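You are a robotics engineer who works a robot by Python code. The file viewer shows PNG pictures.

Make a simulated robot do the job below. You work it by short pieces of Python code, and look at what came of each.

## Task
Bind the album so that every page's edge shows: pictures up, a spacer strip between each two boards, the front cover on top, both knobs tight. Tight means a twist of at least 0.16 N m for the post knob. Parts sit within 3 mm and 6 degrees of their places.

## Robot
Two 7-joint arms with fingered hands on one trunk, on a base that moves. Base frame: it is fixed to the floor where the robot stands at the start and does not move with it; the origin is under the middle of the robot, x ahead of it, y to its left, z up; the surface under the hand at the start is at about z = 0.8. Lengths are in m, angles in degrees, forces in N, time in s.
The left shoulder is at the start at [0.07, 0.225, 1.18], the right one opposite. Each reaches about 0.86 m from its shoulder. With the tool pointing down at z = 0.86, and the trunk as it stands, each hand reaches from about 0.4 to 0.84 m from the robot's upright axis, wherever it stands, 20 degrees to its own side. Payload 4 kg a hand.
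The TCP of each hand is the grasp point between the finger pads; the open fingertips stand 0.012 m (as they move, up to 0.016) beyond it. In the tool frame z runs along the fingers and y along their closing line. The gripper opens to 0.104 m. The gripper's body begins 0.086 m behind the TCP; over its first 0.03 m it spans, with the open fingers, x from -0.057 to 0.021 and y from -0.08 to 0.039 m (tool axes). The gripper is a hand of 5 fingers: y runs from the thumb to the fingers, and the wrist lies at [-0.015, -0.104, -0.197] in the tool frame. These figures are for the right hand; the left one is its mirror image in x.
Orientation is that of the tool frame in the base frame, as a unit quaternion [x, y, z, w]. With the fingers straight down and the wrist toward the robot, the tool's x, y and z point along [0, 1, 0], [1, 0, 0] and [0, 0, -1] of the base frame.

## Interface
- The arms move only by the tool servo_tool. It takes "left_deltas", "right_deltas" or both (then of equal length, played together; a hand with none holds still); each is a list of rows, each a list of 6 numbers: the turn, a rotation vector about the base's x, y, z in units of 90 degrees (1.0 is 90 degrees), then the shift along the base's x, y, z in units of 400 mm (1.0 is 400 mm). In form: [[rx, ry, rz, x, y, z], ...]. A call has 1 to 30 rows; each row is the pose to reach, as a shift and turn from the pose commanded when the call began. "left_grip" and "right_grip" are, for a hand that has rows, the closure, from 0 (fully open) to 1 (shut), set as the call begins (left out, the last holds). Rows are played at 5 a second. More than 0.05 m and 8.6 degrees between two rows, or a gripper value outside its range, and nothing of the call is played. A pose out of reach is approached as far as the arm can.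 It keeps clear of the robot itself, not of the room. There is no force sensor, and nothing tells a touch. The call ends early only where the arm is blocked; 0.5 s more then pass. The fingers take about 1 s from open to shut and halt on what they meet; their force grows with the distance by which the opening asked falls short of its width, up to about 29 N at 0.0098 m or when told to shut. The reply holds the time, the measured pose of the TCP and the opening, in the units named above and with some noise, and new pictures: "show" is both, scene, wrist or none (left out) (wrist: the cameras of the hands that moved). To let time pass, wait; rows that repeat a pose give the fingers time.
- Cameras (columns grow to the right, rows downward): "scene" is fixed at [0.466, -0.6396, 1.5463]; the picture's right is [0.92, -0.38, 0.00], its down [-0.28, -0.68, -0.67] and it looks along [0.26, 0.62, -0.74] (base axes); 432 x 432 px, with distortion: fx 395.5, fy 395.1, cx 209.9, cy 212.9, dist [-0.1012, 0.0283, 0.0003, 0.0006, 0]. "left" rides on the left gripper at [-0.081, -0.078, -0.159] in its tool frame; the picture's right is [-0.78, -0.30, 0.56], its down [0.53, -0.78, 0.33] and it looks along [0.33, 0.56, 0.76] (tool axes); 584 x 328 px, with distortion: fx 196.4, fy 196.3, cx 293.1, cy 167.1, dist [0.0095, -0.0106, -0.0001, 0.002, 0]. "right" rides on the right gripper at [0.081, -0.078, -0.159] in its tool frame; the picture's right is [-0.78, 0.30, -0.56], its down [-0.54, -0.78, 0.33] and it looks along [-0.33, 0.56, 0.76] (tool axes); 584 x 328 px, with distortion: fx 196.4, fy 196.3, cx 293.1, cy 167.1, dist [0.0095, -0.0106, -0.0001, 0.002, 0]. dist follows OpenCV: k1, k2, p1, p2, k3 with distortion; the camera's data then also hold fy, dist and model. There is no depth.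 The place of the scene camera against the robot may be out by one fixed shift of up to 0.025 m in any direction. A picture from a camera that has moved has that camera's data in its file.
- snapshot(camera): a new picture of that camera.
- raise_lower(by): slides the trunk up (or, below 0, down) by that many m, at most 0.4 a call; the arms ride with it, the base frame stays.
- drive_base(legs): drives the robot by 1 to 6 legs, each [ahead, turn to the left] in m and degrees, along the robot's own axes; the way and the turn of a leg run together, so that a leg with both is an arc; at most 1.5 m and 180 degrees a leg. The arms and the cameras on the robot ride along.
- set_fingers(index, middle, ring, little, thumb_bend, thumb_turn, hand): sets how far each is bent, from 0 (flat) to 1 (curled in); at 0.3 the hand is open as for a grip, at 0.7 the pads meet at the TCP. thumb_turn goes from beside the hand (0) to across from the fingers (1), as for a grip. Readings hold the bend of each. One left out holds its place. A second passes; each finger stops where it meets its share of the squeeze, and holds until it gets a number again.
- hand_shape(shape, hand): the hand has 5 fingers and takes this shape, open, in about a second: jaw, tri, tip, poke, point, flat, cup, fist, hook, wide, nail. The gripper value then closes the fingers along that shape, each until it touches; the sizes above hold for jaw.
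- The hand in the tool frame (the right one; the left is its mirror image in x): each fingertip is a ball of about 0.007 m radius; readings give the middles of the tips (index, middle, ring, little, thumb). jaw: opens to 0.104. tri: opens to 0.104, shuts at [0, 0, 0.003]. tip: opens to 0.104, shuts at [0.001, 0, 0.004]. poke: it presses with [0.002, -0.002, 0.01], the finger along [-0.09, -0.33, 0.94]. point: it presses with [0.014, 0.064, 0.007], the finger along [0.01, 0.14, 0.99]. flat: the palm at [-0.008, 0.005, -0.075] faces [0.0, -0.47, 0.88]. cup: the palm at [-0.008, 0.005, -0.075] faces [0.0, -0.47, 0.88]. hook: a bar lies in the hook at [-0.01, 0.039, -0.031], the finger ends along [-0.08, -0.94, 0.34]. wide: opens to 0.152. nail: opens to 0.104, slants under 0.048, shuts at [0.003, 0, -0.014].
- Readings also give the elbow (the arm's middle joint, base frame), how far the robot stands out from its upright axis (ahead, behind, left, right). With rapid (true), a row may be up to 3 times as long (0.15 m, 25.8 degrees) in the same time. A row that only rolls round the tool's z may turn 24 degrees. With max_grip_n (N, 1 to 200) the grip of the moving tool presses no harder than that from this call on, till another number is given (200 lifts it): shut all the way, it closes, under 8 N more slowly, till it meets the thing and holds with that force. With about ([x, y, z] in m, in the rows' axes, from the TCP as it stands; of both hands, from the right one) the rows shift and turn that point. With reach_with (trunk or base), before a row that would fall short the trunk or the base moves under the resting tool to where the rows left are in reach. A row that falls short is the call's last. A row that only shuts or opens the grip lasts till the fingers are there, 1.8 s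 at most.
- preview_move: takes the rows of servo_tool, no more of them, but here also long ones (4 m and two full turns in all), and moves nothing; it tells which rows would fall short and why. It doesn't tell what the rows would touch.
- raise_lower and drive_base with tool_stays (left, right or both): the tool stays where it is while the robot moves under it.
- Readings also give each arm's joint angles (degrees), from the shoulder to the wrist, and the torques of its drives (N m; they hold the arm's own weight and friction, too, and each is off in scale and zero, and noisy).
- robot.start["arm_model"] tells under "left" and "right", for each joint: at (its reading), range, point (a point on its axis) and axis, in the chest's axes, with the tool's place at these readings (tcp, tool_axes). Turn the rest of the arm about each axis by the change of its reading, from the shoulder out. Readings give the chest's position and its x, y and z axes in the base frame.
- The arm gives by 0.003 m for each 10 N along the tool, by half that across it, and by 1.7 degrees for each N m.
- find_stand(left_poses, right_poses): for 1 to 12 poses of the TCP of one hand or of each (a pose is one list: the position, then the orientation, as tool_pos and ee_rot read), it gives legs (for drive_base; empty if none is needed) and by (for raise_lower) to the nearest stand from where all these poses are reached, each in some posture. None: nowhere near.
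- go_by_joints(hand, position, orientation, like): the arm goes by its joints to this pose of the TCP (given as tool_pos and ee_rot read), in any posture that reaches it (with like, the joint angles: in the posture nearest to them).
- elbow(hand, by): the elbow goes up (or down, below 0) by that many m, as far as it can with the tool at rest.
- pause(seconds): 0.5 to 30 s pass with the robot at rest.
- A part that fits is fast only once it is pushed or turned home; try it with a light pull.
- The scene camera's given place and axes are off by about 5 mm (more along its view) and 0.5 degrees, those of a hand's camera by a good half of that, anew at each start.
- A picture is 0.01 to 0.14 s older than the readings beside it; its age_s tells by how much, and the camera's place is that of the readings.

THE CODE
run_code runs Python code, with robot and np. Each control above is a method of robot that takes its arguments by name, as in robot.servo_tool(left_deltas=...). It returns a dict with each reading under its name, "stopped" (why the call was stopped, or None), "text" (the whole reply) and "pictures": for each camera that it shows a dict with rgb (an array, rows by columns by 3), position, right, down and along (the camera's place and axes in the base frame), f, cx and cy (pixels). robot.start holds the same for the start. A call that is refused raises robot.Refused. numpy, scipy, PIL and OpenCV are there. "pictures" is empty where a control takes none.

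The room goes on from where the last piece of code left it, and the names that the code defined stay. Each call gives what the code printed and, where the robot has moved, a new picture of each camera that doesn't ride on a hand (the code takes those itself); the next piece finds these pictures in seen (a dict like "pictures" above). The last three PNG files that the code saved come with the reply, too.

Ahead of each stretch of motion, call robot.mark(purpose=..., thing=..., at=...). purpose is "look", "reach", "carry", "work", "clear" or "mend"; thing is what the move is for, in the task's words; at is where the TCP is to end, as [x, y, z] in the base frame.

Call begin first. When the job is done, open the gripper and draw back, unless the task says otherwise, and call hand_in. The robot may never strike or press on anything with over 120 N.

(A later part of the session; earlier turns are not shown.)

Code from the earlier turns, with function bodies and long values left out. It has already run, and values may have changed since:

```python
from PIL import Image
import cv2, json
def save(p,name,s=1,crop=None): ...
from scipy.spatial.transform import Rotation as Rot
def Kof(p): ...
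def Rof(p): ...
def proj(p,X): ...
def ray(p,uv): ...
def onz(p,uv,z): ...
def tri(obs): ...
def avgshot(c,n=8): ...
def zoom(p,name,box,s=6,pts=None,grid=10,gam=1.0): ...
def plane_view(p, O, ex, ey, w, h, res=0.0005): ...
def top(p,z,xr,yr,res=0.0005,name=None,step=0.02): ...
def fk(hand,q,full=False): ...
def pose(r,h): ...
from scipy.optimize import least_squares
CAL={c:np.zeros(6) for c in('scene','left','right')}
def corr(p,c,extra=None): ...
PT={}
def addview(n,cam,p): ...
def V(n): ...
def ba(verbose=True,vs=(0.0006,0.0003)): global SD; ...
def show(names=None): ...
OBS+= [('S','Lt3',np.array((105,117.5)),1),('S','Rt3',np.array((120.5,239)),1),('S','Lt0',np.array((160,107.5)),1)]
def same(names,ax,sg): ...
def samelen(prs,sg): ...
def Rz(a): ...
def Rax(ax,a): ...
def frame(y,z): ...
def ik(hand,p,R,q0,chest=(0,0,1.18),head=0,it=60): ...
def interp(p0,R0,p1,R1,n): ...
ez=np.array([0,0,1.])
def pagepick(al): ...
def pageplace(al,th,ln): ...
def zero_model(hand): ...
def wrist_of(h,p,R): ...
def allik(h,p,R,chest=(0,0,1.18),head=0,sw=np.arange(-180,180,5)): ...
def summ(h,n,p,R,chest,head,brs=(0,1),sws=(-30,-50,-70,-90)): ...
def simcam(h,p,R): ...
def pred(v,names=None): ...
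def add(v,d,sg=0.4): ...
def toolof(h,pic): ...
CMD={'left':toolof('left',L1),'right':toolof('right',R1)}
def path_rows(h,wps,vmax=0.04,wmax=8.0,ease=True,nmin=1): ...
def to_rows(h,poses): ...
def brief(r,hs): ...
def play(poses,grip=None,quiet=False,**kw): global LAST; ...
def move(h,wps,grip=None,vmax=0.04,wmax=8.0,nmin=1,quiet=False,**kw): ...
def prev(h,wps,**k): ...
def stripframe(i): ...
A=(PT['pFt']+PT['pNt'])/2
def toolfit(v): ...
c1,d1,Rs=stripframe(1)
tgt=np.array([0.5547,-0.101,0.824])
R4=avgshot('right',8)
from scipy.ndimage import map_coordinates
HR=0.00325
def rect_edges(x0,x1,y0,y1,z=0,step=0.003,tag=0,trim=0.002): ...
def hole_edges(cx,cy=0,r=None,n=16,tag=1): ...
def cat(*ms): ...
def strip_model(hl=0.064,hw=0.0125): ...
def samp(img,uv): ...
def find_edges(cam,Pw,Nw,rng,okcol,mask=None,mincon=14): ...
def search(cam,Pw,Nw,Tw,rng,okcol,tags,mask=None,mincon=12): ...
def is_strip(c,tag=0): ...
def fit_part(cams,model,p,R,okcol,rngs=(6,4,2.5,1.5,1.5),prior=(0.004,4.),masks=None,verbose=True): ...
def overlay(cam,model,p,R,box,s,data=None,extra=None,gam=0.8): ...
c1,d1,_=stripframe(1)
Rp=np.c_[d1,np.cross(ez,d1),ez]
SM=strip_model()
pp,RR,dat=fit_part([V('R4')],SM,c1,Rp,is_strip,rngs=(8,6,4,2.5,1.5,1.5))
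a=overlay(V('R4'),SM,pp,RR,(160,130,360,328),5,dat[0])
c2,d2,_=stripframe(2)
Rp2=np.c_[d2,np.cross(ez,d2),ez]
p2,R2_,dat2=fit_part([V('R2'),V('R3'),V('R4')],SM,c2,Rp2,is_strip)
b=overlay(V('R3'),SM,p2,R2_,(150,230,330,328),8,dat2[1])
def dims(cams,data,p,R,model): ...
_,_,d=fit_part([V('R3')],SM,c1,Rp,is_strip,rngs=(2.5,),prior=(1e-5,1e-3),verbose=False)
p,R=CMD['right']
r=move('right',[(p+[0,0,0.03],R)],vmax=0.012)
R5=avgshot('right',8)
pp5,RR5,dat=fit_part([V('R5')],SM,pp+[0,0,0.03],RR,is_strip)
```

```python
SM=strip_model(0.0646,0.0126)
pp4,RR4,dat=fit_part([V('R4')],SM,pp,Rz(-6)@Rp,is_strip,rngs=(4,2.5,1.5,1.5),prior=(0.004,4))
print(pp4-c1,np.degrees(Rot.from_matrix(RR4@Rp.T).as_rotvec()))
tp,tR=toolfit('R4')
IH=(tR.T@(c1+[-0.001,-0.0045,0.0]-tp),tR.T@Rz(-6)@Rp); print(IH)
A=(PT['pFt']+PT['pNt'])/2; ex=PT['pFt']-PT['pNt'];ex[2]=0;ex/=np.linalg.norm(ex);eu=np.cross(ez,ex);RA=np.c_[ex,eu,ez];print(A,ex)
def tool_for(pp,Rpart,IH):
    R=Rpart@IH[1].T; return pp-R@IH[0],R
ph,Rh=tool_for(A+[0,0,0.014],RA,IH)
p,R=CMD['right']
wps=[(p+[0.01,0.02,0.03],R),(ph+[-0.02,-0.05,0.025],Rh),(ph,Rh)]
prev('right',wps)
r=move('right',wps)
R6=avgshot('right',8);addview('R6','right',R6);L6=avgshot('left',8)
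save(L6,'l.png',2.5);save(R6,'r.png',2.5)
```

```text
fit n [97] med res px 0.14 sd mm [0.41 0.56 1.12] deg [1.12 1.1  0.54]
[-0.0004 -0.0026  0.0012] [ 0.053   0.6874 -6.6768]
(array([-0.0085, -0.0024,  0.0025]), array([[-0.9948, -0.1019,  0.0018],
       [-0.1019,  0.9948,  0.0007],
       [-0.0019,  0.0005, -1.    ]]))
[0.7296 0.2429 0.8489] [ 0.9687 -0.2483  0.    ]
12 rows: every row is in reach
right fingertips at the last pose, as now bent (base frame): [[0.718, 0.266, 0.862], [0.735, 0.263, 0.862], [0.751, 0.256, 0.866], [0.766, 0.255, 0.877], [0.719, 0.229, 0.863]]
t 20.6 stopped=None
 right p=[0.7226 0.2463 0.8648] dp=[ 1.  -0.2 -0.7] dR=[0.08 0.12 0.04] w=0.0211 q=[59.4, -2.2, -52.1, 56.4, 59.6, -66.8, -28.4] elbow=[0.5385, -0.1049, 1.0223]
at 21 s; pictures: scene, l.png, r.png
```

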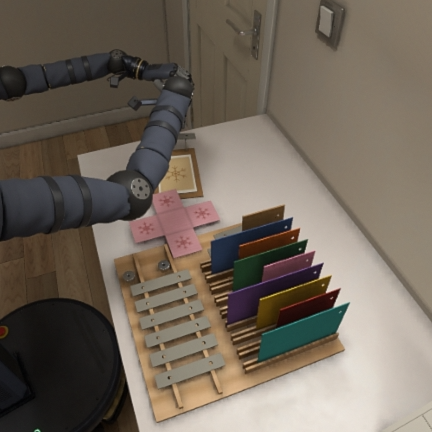

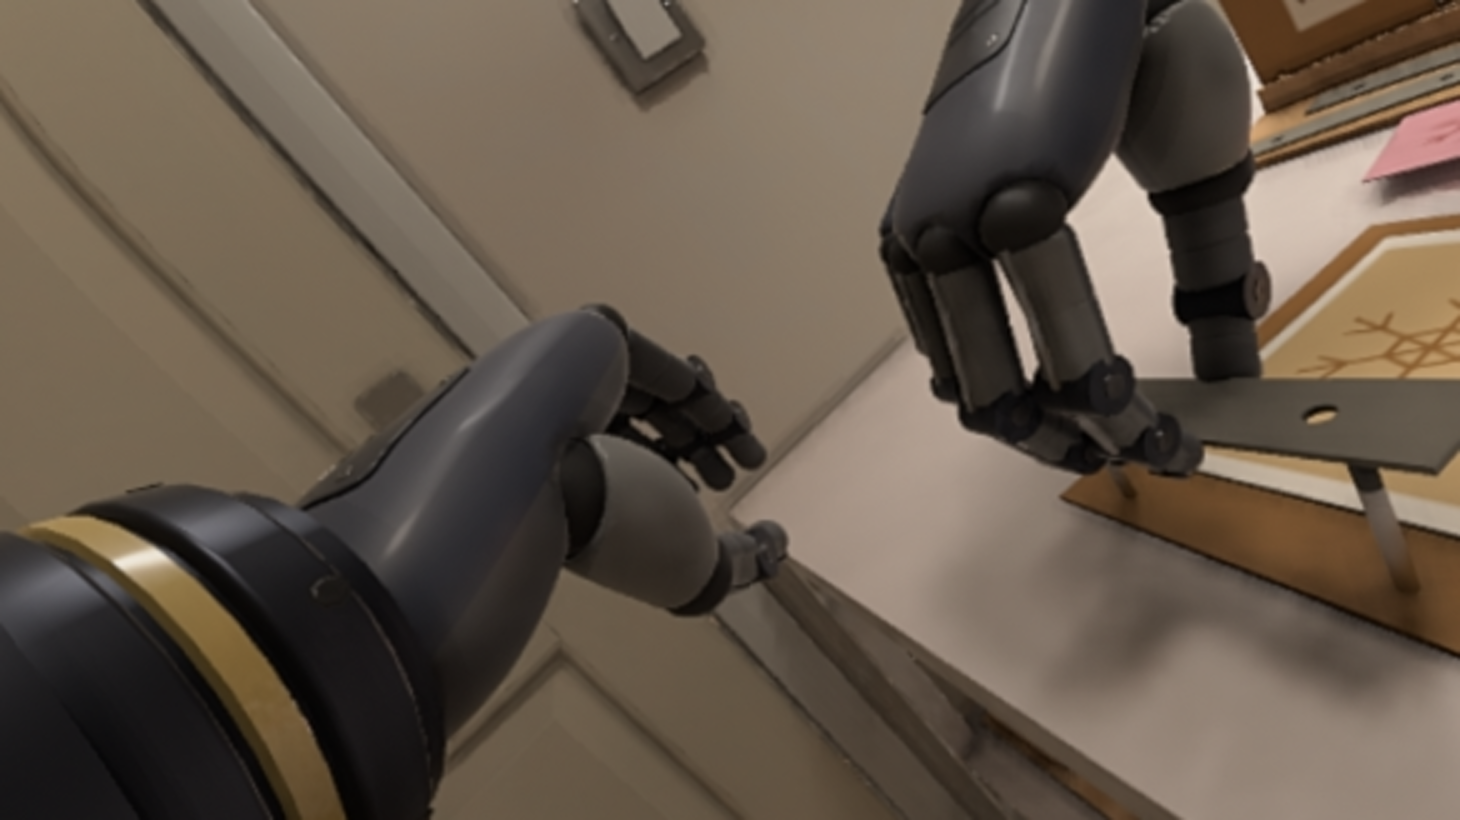

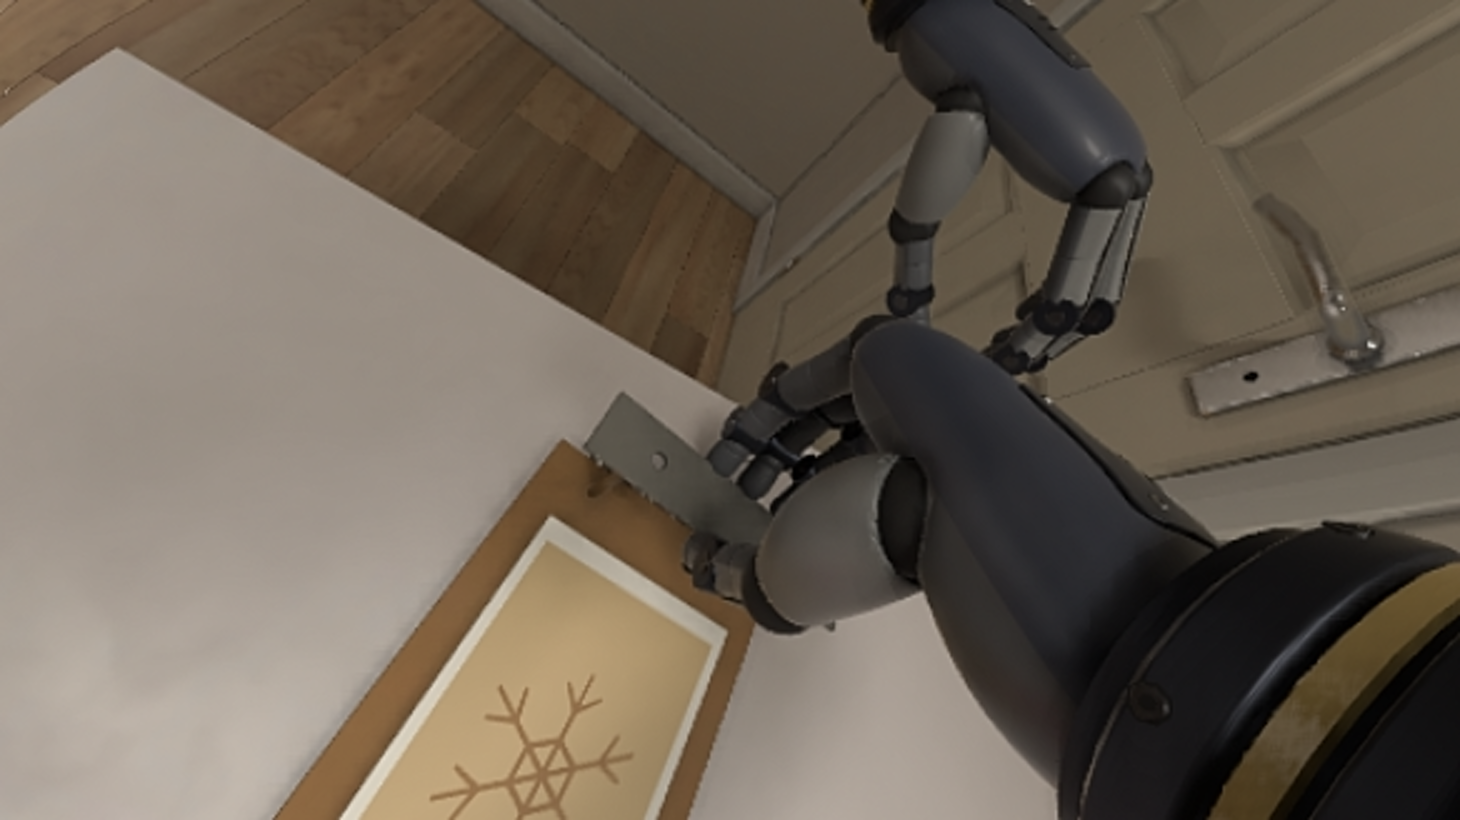

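```python
S6=avgshot('scene',12)
def withimg(v,pic): q=dict(V(v)); q['rgb']=pic['rgb']; return q
zoom(R6,'a.png',(190,140,360,328),7,pts=pred('R6',['bcNL','bcFL','phFL','phNL','pNb','pFb','bsnow','pNt']),gam=.8)
a=zoom(L6,None,(410,130,584,270),7,pts=pred('L2',['bcNL','bcFL','phFL','phNL','pNb','pFb','bsnow','pNt']),gam=.8)
Image.fromarray(a).save('b.png')
zoom(S6,'c.png',(150,115,215,175),14,pts=pred('S',['bcNL','bcFL','phFL','phNL','pNb','pFb','bsnow','pFt']),gam=.8)
```

```text
at 21 s; pictures: a.png, b.png, c.png
```

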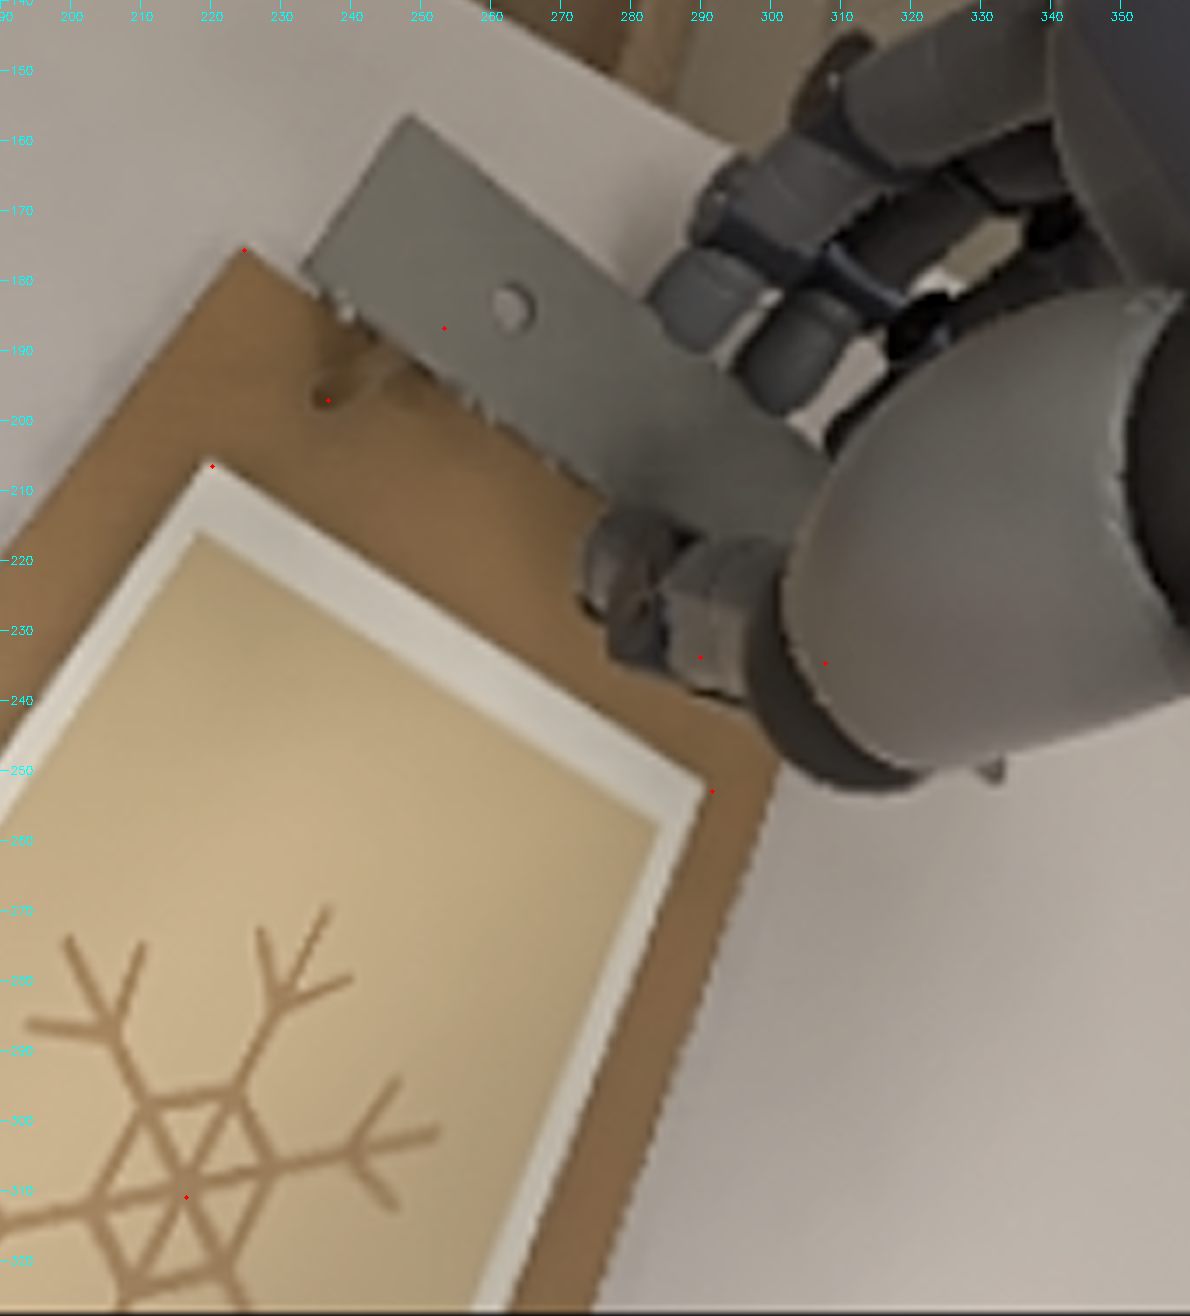

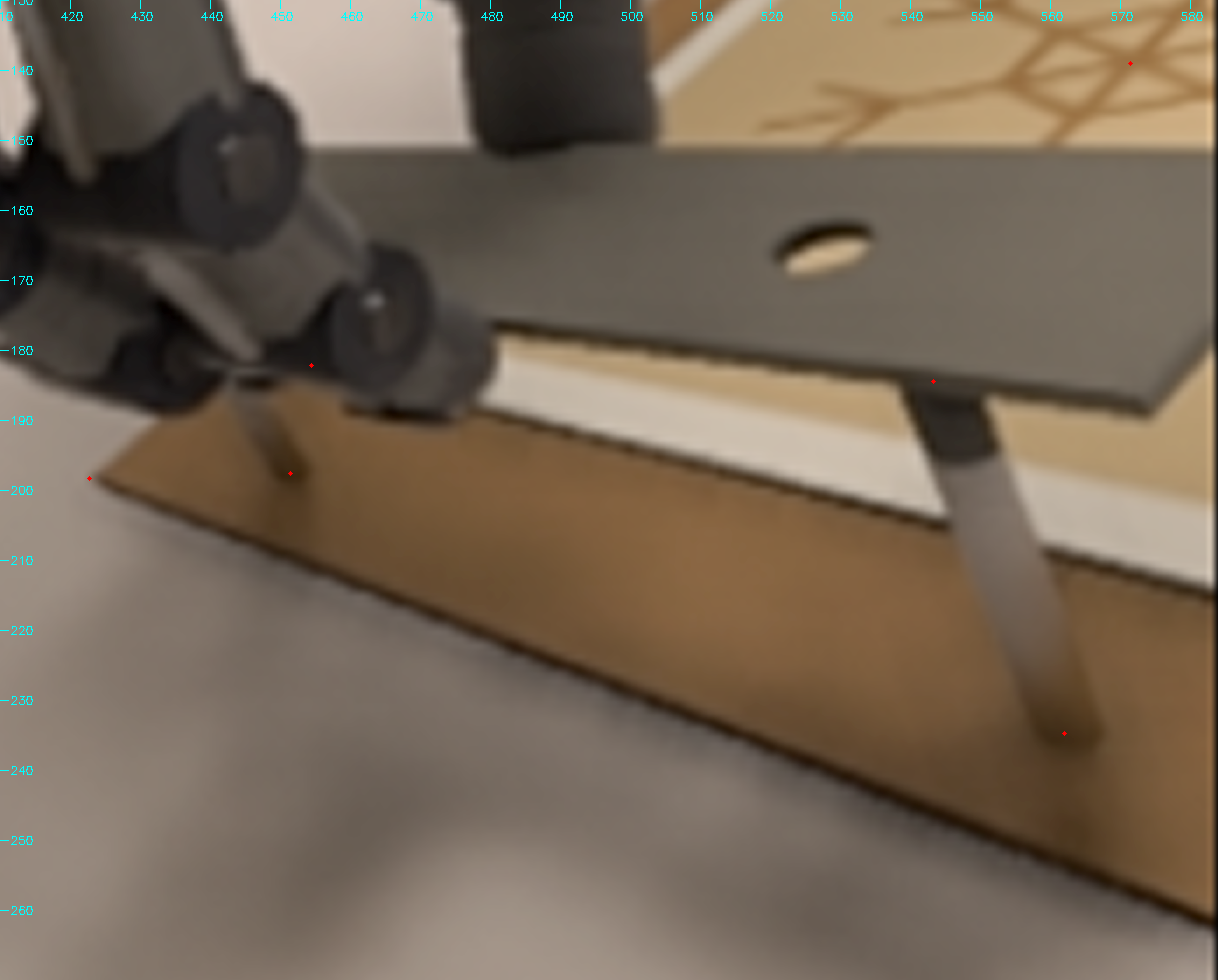

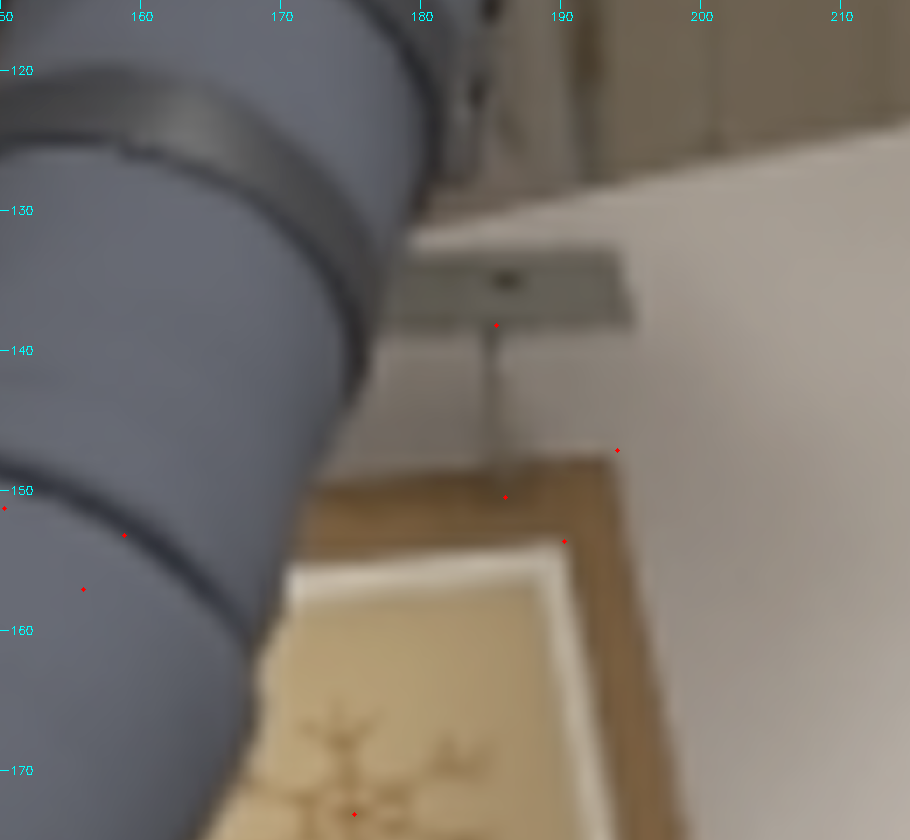

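```python
add('R6',dict(bcNL=(224.7,174.7),phNL=(219.9,205.2),phFL=(291,251.9),pNb=(236.5,196.2),bsnow=(216.5,308.6)),0.3)
add('S',dict(bsnow=(174.8,172.6)))
ba(True,vs=(0.0012,0.0008));show(['pFt','pNt','pFb','pNb','bcFL','bcNL','phFL','phNL','phFR','bcFR'])
def album():
    global A,ex,eu,RA
    A=(PT['pFt']+PT['pNt'])/2; ex=PT['pFt']-PT['pNt'];ex[2]=0;ex/=np.linalg.norm(ex);eu=np.cross(ez,ex);RA=np.c_[ex,eu,ez]
album()
def report(pp,RR):
    o=[(RA.T@(pp+RR@[s*0.04,0,0]-(A+s*0.04*ex))*1000).round(2) for s in(-1,1)]
    print('near hole',o[0],'far hole',o[1],'rot deg (about ex,u,z)',np.degrees(Rot.from_matrix(RA.T@RR).as_rotvec()).round(2))
cams=[V('R6'),withimg('L2',L6),withimg('S',S6)]
pp,RR,dat=fit_part(cams,SM,A+[0,0,0.014],RA,is_strip,rngs=(8,6,4,2.5,1.5,1.5),prior=(0.005,8))
report(pp,RR)
def views3(cams,model,pp,RR,dat,boxes=((220,140,350,265),(410,110,584,235),(165,120,205,150)),sc=(6,6,14)):
    ex_=np.array([PT['pNt'],PT['pFt']])
    ims=[overlay(c,model,pp,RR,b,s,d,extra=ex_) for c,b,s,d in zip(cams,boxes,sc,dat)]
    H=max(i.shape[0] for i in ims[:2]); pad=lambda i,h,w:np.pad(i,((0,h-i.shape[0]),(0,w-i.shape[1]),(0,0)))
    row=np.hstack([pad(i,H,i.shape[1]) for i in ims[:2]])
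    if len(ims)>2: row=np.vstack([row,pad(ims[2],ims[2].shape[0],row.shape[1])])
    Image.fromarray(row).save('a.png')
views3(cams,SM,pp,RR,dat)
for sub in([0,1],[1,2],[0,2]):
    q=fit_part([cams[i] for i in sub],SM,pp,RR,is_strip,rngs=(1.5,1.5),prior=(0.005,8)); report(*q[:2])
```

```text
cost 166.63299136076904 n 408
scene [ 0.32 -0.02  0.04] [14.4 -5.   7.5] sd [0.11 0.15 0.14] [2.5 1.9 1.8]
left [0.35 0.01 0.27] [-3.4  4.3  4.4] sd [0.12 0.11 0.09] [1.  0.9 1. ]
right [ 0.2  -0.34  0.16] [1.1 1.8 6.8] sd [0.11 0.08 0.08] [0.8 0.7 0.9]
pFt [0.7682 0.2334 0.8488] [0.8 0.7 1.1]
pNt [0.6906 0.2532 0.8488] [0.8 0.7 1.1]
pFb [0.7683 0.2335 0.8036] [0.8 0.7 1.1]
pNb [0.6906 0.2532 0.8031] [0.8 0.7 1.1]
bcFL [0.7959 0.24   0.803 ] [0.9 0.8 1.1]
bcNL [0.6697 0.2716 0.8031] [0.8 0.9 1.2]
phFL [0.7738 0.2125 0.8058] [0.8 0.7 1.1]
phNL [0.6765 0.2369 0.8058] [0.8 0.7 1.1]
phFR [0.7354 0.0621 0.8059] [0.7 0.6 1.1]
bcFR [0.7456 0.0415 0.8029] [0.7 0.6 1.1]
fit n [83, 30, 75] med res px 0.14 sd mm [0.14 0.14 0.17] deg [0.84 0.32 0.17]
near hole [ 3.12  0.8  13.35] far hole [2.81 2.27 6.51] rot deg (about ex,u,z) [6.92 4.96 0.75]
fit n [82, 29] med res px 0.14 sd mm [0.15 0.17 0.21] deg [1.06 0.41 0.22]
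near hole [ 3.1   0.84 13.26] far hole [2.79 2.34 6.39] rot deg (about ex,u,z) [7.41 4.99 0.75]
fit n [29, 73] med res px 0.11 sd mm [0.34 0.38 0.37] deg [1.32 0.47 0.43]
near hole [ 3.68  0.14 12.69] far hole [3.42 2.09 6.56] rot deg (about ex,u,z) [6.6  4.47 1.14]
fit n [81, 74] med res px 0.12 sd mm [0.3  0.38 0.64] deg [0.91 0.74 0.43]
near hole [ 3.22  0.94 13.1 ] far hole [2.93 2.4  6.43] rot deg (about ex,u,z) [7.25 4.85 0.74]
at 21 s; pictures: a.png
```

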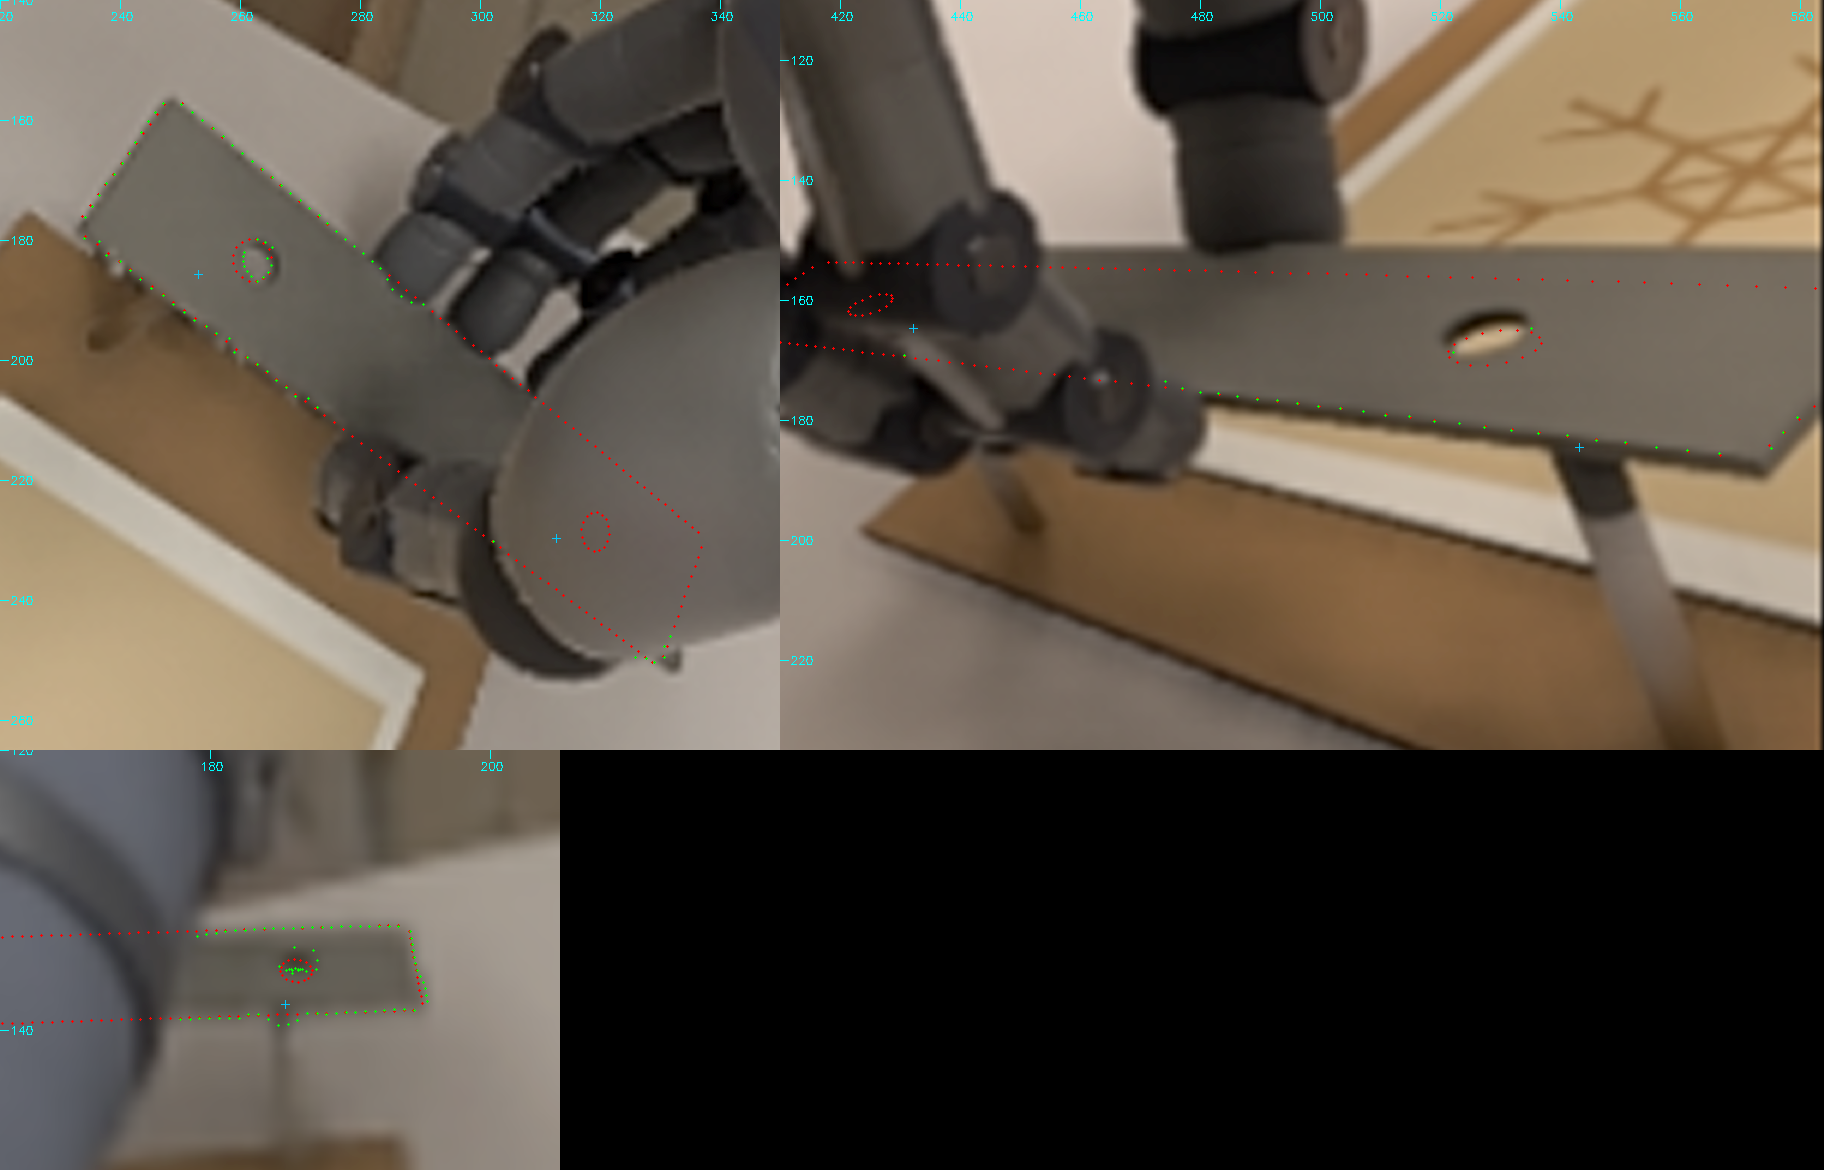

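```python
def fit_pts(cams,picks,p,R,prior=(0.01,10.)):
    def T(x): return p+x[:3],Rot.from_rotvec(x[3:]).as_matrix()@R
    def f(x):
        pp,RR=T(x); return np.concatenate([(proj(cams[j],pp+RR@np.array(m,float))[0]-uv)/0.4 for j,m,uv in picks]+[x[:3]/prior[0],x[3:]/np.radians(prior[1])])
    s=least_squares(f,np.zeros(6),x_scale=0.001,loss='soft_l1'); print('pt res px',(s.fun[:-6]*0.4).round(1)); return T(s.x)
hl,hw=0.0646,0.0126
picks=[(0,(-.04,0,0),(263.2,184)),(1,(-.04,0,0),(527.5,165.5)),(0,(-hl,hw,0),(248.4,156)),(0,(-hl,-hw,0),(233,177.8)),(0,(hl,-hw,0),(332.8,251.7)),(1,(-hl,hw,0),(574,187)),(2,(.04,0,0),(186.1,135))]
pp,RR=fit_pts(cams,picks,A+[0,0,0.014],RA);report(pp,RR)
pp,RR,dat=fit_part(cams,SM,pp,RR,is_strip,rngs=(2.5,1.5,1.5),prior=(0.005,8))
report(pp,RR);views3(cams,SM,pp,RR,dat)
for sub in([0,1],[1,2],[0,2]):
    q=fit_part([cams[i] for i in sub],SM,pp,RR,is_strip,rngs=(1.5,1.5),prior=(0.005,8)); report(*q[:2])
```

```text
pt res px [-0.5 -0.6  0.9  0.1 -0.4  0.4  0.3 -0.1  0.2 -0.1 -0.8 -0.2  0.1  0.1]
near hole [ 3.28  0.31 14.7 ] far hole [3.04 2.07 8.75] rot deg (about ex,u,z) [-0.98  4.26  1.3 ]
fit n [83, 30, 75] med res px 0.14 sd mm [0.14 0.15 0.18] deg [0.85 0.32 0.18]
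near hole [ 3.12  0.8  13.36] far hole [2.81 2.26 6.51] rot deg (about ex,u,z) [6.9  4.97 0.75]
fit n [82, 29] med res px 0.14 sd mm [0.15 0.17 0.21] deg [1.06 0.41 0.22]
near hole [ 3.1   0.84 13.26] far hole [2.79 2.34 6.39] rot deg (about ex,u,z) [7.41 4.99 0.75]
fit n [29, 73] med res px 0.11 sd mm [0.34 0.38 0.37] deg [1.32 0.47 0.43]
near hole [ 3.68  0.14 12.69] far hole [3.42 2.09 6.56] rot deg (about ex,u,z) [6.6  4.47 1.14]
fit n [81, 74] med res px 0.12 sd mm [0.3  0.38 0.64] deg [0.91 0.74 0.43]
near hole [ 3.22  0.94 13.1 ] far hole [2.93 2.4  6.43] rot deg (about ex,u,z) [7.25 4.85 0.74]
at 21 s; pictures: a.png
```

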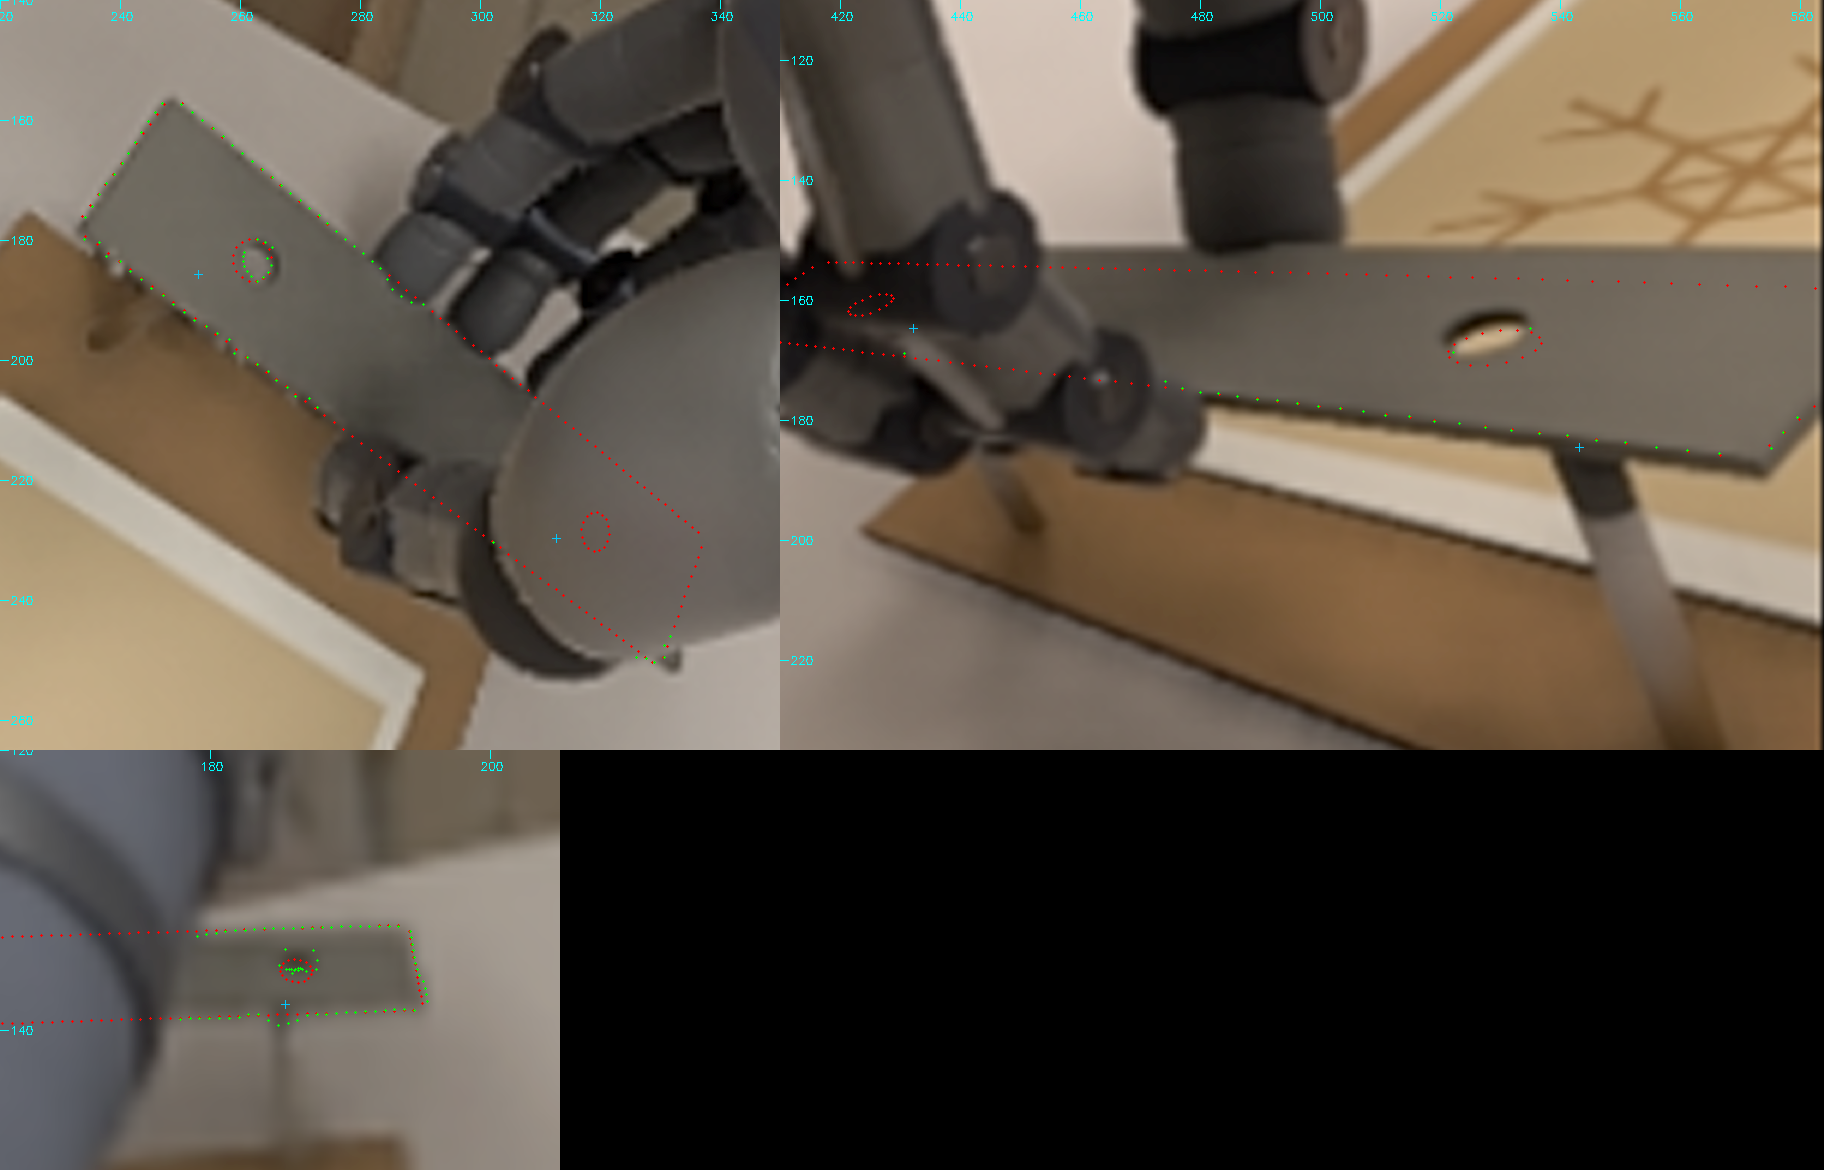

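```python
print(L6['rgb'][148:158,540].tolist(),L6['rgb'][160,500],L6['rgb'][175,560],R6['rgb'][170,250],R6['rgb'][205,285],S6['rgb'][136,181])
```

```text
[[172, 140, 95], [173, 142, 99], [167, 140, 104], [119, 100, 74], [92, 80, 63], [91, 82, 69], [91, 82, 70], [91, 82, 70], [91, 83, 71], [91, 82, 70]] [75 67 58] [97 87 75] [90 85 75] [53 50 44] [73 70 60]
at 21 s; pictures: none, as the robot has not moved
```

```python
LW=np.array([0.3,0.59,0.11])
def feat(p):
    Y=p@LW; return np.concatenate([Y[...,None]*1.7,(p-Y[...,None])*0.5],-1)
def search(cam,Pw,Nw,Tw,rng,okcol,tags,mask=None,mincon=12):
    img=cam['rgb'].astype(np.float32); uv=proj(cam,Pw)
    t=proj(cam,Pw+Tw*1e-4)-uv; t/=np.linalg.norm(t,axis=1)[:,None]; n=np.c_[t[:,1],-t[:,0]]
    dn=proj(cam,Pw+Nw*1e-4)-uv; n*=np.sign((n*dn).sum(1))[:,None]
    s=np.arange(-rng-2.5,rng+2.51,0.25)
    G=uv[:,None,:]+s[None,:,None]*n[:,None,:]
    prof=(samp(img,G)*2+samp(img,G+0.6*t[:,None,:])+samp(img,G-0.6*t[:,None,:]))/4
    F=feat(prof); H,W=img.shape[:2]; out=np.full(len(uv),np.nan)
    infront=((Pw-cam['position'])@Rof(cam)[2])>0.02
    for i in range(len(uv)):
        if not infront[i] or not(3<uv[i,0]<W-4 and 3<uv[i,1]<H-4): continue
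        if mask is not None and mask[int(round(uv[i,1])),int(round(uv[i,0]))]: continue
        p=F[i]; g=np.r_[0,0,np.linalg.norm(p[4:]-p[:-4],axis=1),0,0]; best=None
        for k in range(10,len(s)-10):
            if g[k]>=g[k-1] and g[k]>g[k+1] and g[k]>mincon*0.7 and okcol(prof[i,k-10],tags[i]):
                con=max(np.linalg.norm(p[k+j]-p[k-6]) for j in(2,4,6))
                if con<mincon or max(np.linalg.norm(p[k-10]-p[k-j]) for j in(8,6,5))>min(0.3*con+3,22): continue
                w=np.clip(g[k-3:k+4]-0.6*g[k],0,None); sk=(w*s[k-3:k+4]).sum()/w.sum()
                if best is None or abs(sk)<best[0]: best=(abs(sk),sk)
        if best: out[i]=best[1]
    return uv+np.nan_to_num(out)[:,None]*n,n,np.isfinite(out)
def is_strip(c,tag=0):
    m=c.mean(); return 40<m<190 and -0.02<(c[0]-c[1])/m<0.16 and 0.045<(c[1]-c[2])/m<0.23
def fit_part(cams,model,p,R,okcol,rngs=(6,4,2.5,1.5,1.5),prior=(0.004,4.),masks=None,verbose=True,pri=None):
    Pm,Nm,tags=model; Tm=np.cross([0,0,1.],Nm); p0,R0=np.array(p,float),R; x=np.zeros(6)
    def T(x): return p0+x[:3],Rot.from_rotvec(x[3:]).as_matrix()@R0
    for rng in rngs:
        p,R=T(x); data=[];sig=[]
        for j,cam in enumerate(cams):
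            sc=cam['f']>300
            e,n,ok=search(cam,p+Pm@R.T,Nm@R.T,Tm@R.T,min(rng,2) if sc else rng,okcol,tags,None if masks is None else masks[j])
            if sc: ok&=tags!=1
            data.append((cam,e[ok],n[ok],ok)); sig.append(1.3 if sc else 0.5)
        def f(x):
            p,R=T(x); r=[((proj(cam,p+Pm[ok]@R.T)-e)*n).sum(1)/sg for (cam,e,n,ok),sg in zip(data,sig) if ok.any()]
            return np.concatenate(r+[x[:3]/prior[0],x[3:]/np.radians(prior[1])])
        sol=least_squares(f,x,x_scale=0.001,loss='cauchy',f_scale=max(1.0,rng/2)); x=sol.x
    p,R=T(x); sd=np.sqrt(np.diag(np.linalg.pinv(sol.jac.T@sol.jac)))
    global FITN; FITN=int((np.abs(sol.fun[:-6])<1.2).sum())
    if verbose: print('fit n',[int(d[3].sum()) for d in data],'inl',FITN,'med res px %.2f'%(np.median(np.abs(sol.fun[:-6]))*0.5),'sd mm',(sd[:3]*1000).round(2),'deg',np.degrees(sd[3:]).round(2))
    return p,R,data
pp,RR,dat=fit_part(cams,SM,A+[0,0,0.014],RA,is_strip,rngs=(10,8,6,4,2.5,1.5,1.5),prior=(0.005,8))
report(pp,RR);views3(cams,SM,pp,RR,dat)
for sub in([0,1],[1,2],[0,2]):
    q=fit_part([cams[i] for i in sub],SM,pp,RR,is_strip,rngs=(1.5,1.5),prior=(0.005,8)); report(*q[:2])
```

```text
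fit n [88, 74, 54] inl 169 med res px 0.29 sd mm [0.13 0.15 0.16] deg [0.35 0.29 0.2 ]
near hole [ 3.03  0.64 15.54] far hole [2.7  1.33 8.33] rot deg (about ex,u,z) [-3.08  5.16  0.64]
fit n [84, 78] inl 129 med res px 0.19 sd mm [0.12 0.13 0.13] deg [0.29 0.22 0.19]
near hole [ 2.98  0.69 15.59] far hole [2.66 2.32 8.55] rot deg (about ex,u,z) [-3.36  5.02  1.31]
fit n [80, 55] inl 123 med res px 0.17 sd mm [0.7  0.82 0.7 ] deg [0.66 0.57 0.79]
near hole [ 3.72  0.08 14.95] far hole [3.33 0.87 7.12] rot deg (about ex,u,z) [-3.82  5.59  0.75]
fit n [96, 55] inl 126 med res px 0.19 sd mm [0.57 0.66 1.4 ] deg [1.37 1.31 0.6 ]
near hole [ 2.76 -1.1  17.07] far hole [2.28 1.15 8.67] rot deg (about ex,u,z) [3.68 6.08 1.42]
at 21 s; pictures: a.png
```

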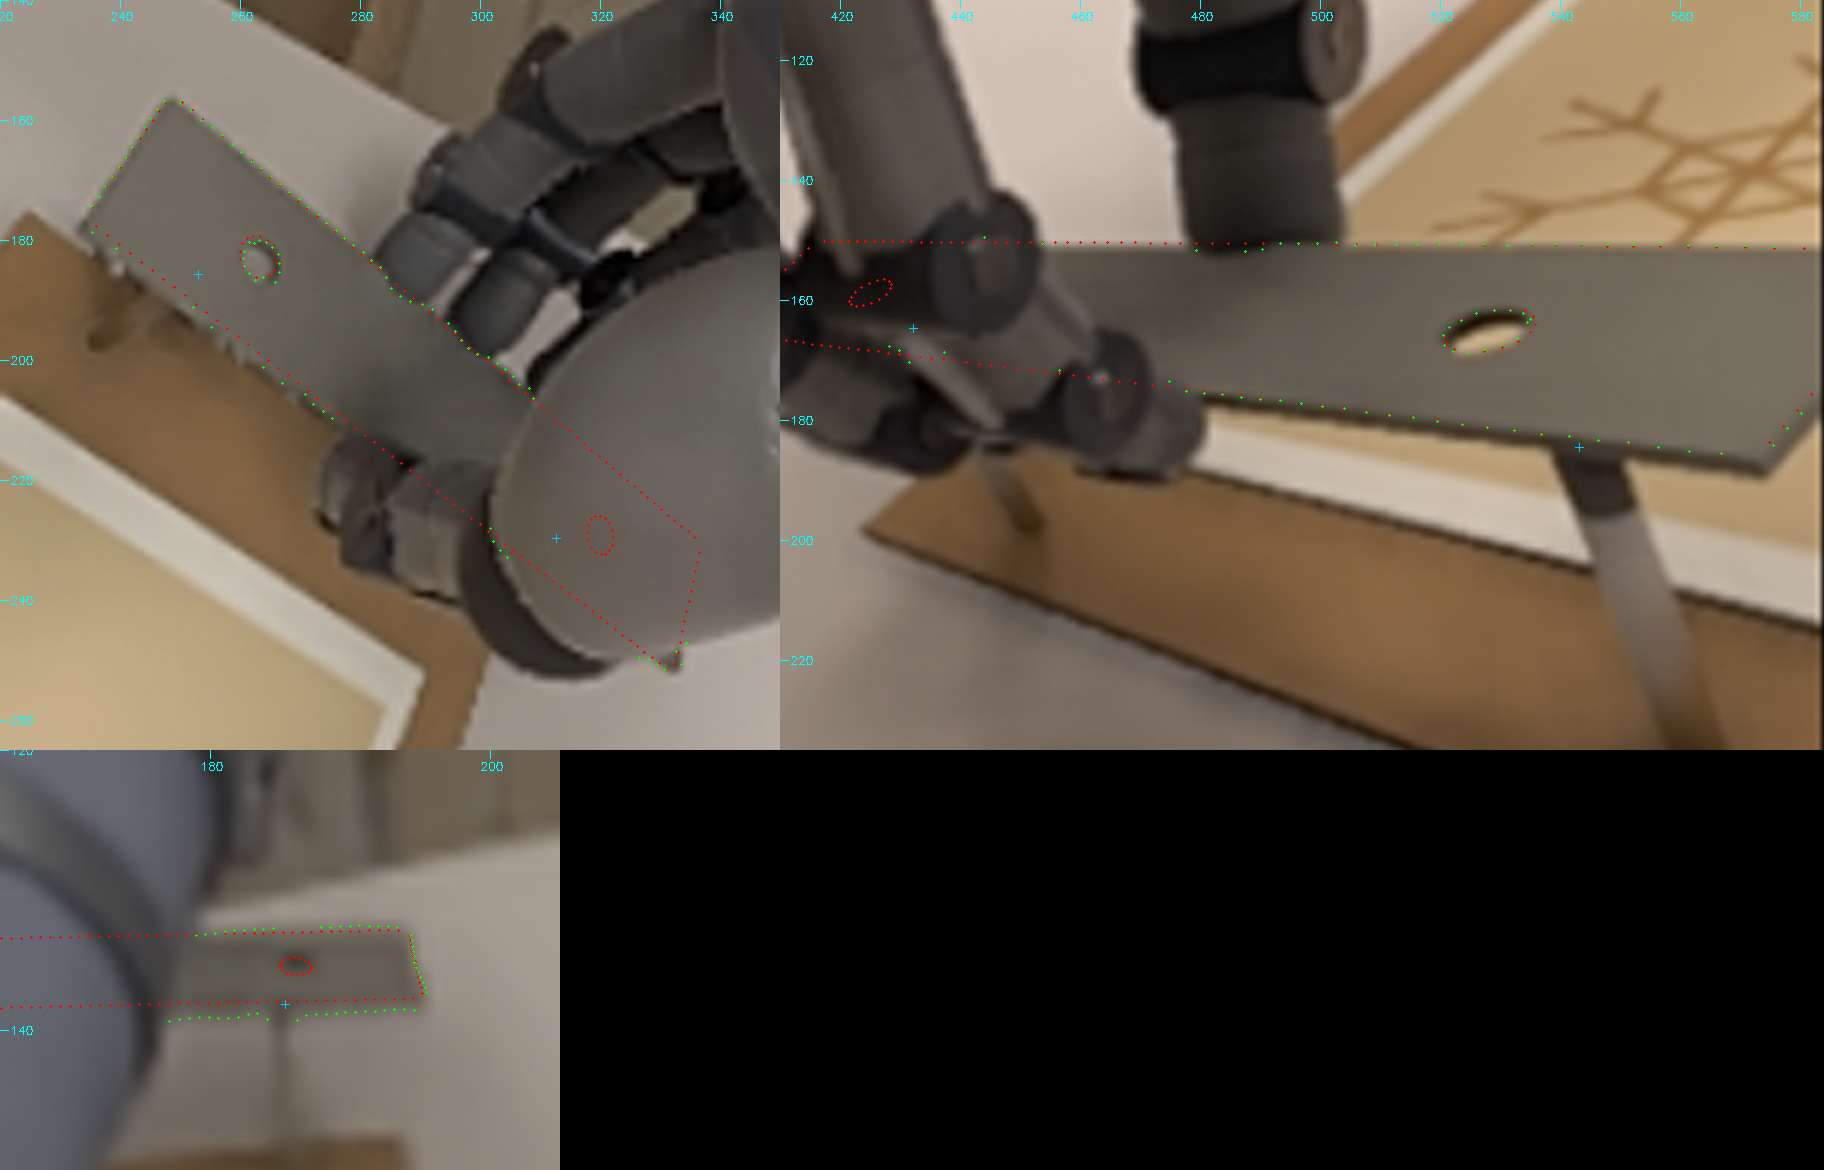

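```python
TH=0.002
def fit_part(cams,model,p,R,okcol,rngs=(6,4,2.5,1.5,1.5),prior=(0.004,4.),masks=None,verbose=True,sil=None):
    Pm0,Nm,tags=model; Tm=np.cross([0,0,1.],Nm); p0,R0=np.array(p,float),R; x=np.zeros(6)
    def T(x): return p0+x[:3],Rot.from_rotvec(x[3:]).as_matrix()@R0
    for rng in rngs:
        p,R=T(x); data=[];sig=[];Ps=[]
        for j,cam in enumerate(cams):
            sc=cam['f']>300; Pm=Pm0.copy()
            if (sil[j] if sil is not None else j!=1):
                facing=(((cam['position']-p)@R-Pm)*Nm).sum(1)>0
                Pm[facing&(tags==0),2]-=TH
            e,n,ok=search(cam,p+Pm@R.T,Nm@R.T,Tm@R.T,min(rng,2) if sc else rng,okcol,tags,None if masks is None else masks[j])
            if sc: ok&=tags!=1
            data.append((cam,e[ok],n[ok],ok)); sig.append(1.3 if sc else 0.5); Ps.append(Pm)
        def f(x):
            p,R=T(x); r=[((proj(cam,p+Pm[ok]@R.T)-e)*n).sum(1)/sg for (cam,e,n,ok),sg,Pm in zip(data,sig,Ps) if ok.any()]
            return np.concatenate(r+[x[:3]/prior[0],x[3:]/np.radians(prior[1])])
        sol=least_squares(f,x,x_scale=0.001,loss='cauchy',f_scale=max(1.0,rng/2)); x=sol.x
    p,R=T(x); sd=np.sqrt(np.diag(np.linalg.pinv(sol.jac.T@sol.jac)))
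    global FITN; FITN=int((np.abs(sol.fun[:-6])<1.2).sum())
    if verbose: print('fit n',[int(d[3].sum()) for d in data],'inl',FITN,'med res px %.2f'%(np.median(np.abs(sol.fun[:-6]))*0.5),'sd mm',(sd[:3]*1000).round(2),'deg',np.degrees(sd[3:]).round(2))
    return p,R,data
pp,RR,dat=fit_part(cams,SM,pp,RR,is_strip,rngs=(2.5,1.5,1.5),prior=(0.005,8));report(pp,RR)
def aim(pp,RR,pt,Rt,h='right'):
    """commanded tool pose that takes the part from (pp,RR) to (pt,Rt)"""
    p,R=CMD[h]; D=Rt@RR.T; return pt+D@(p-pp),D@R
def register(pic,cam,pts,sg=0.35,vs=(0.001,0.0009)):
    """adjust one view on known points"""
    def f(x):
        q=corr(pic,CAL[cam],x); return np.r_[np.concatenate([(proj(q,PT[k] if isinstance(k,str) else k)[0]-uv)/sg for k,uv in pts]),x[:3]/vs[0],x[3:]/vs[1]]
    s=least_squares(f,np.zeros(6),x_scale=0.001,loss='soft_l1'); print('reg res',(s.fun[:-6]*sg).round(2),'shift',(s.x[3:]*1000).round(2)); return corr(pic,CAL[cam],s.x)
IHm=(toolfit('R6')[1].T@(pp-toolfit('R6')[0]),toolfit('R6')[1].T@RR)
r=move('right',[aim(pp,RR,A+[0,0,0.0045],RA)],nmin=3)
R7=avgshot('right',8);L7=avgshot('left',8);S7=avgshot('scene',8);addview('R7','right',R7)
zoom(R7,'b.png',(190,140,360,328),7,pts=pred('R7',['bcNL','bcFL','phFL','phNL','pNb','pFb','bsnow','pNt']),gam=.8)
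cams=[V('R7'),withimg('L2',L7),withimg('S',S7)]
pp,RR,dat=fit_part(cams,SM,A+[0,0,0.0045],RA,is_strip,rngs=(6,4,2.5,1.5,1.5),prior=(0.005,8))
report(pp,RR);views3(cams,SM,pp,RR,dat)
```

```text
fit n [97, 77, 55] inl 193 med res px 0.20 sd mm [0.1  0.12 0.13] deg [0.31 0.22 0.16]
near hole [ 3.3   0.6  15.47] far hole [2.98 1.83 8.41] rot deg (about ex,u,z) [-3.14  5.04  1.02]
t 21.6 stopped=None
 right p=[0.7198 0.2473 0.8573] dp=[1.9 1.1 0.3] dR=[-0.19  0.04 -0.23] w=0.0211 q=[55.7, 0.5, -53.9, 64.7, 53.6, -62.7, -24.0] elbow=[0.5306, -0.1224, 1.0056]
fit n [98, 76, 64] inl 206 med res px 0.18 sd mm [0.11 0.1  0.11] deg [0.34 0.2  0.13]
near hole [-1.59  0.92  5.61] far hole [-1.59  0.67  5.71] rot deg (about ex,u,z) [ 0.45 -0.07 -0.18]
at 22 s; pictures: scene, b.png, a.png
```

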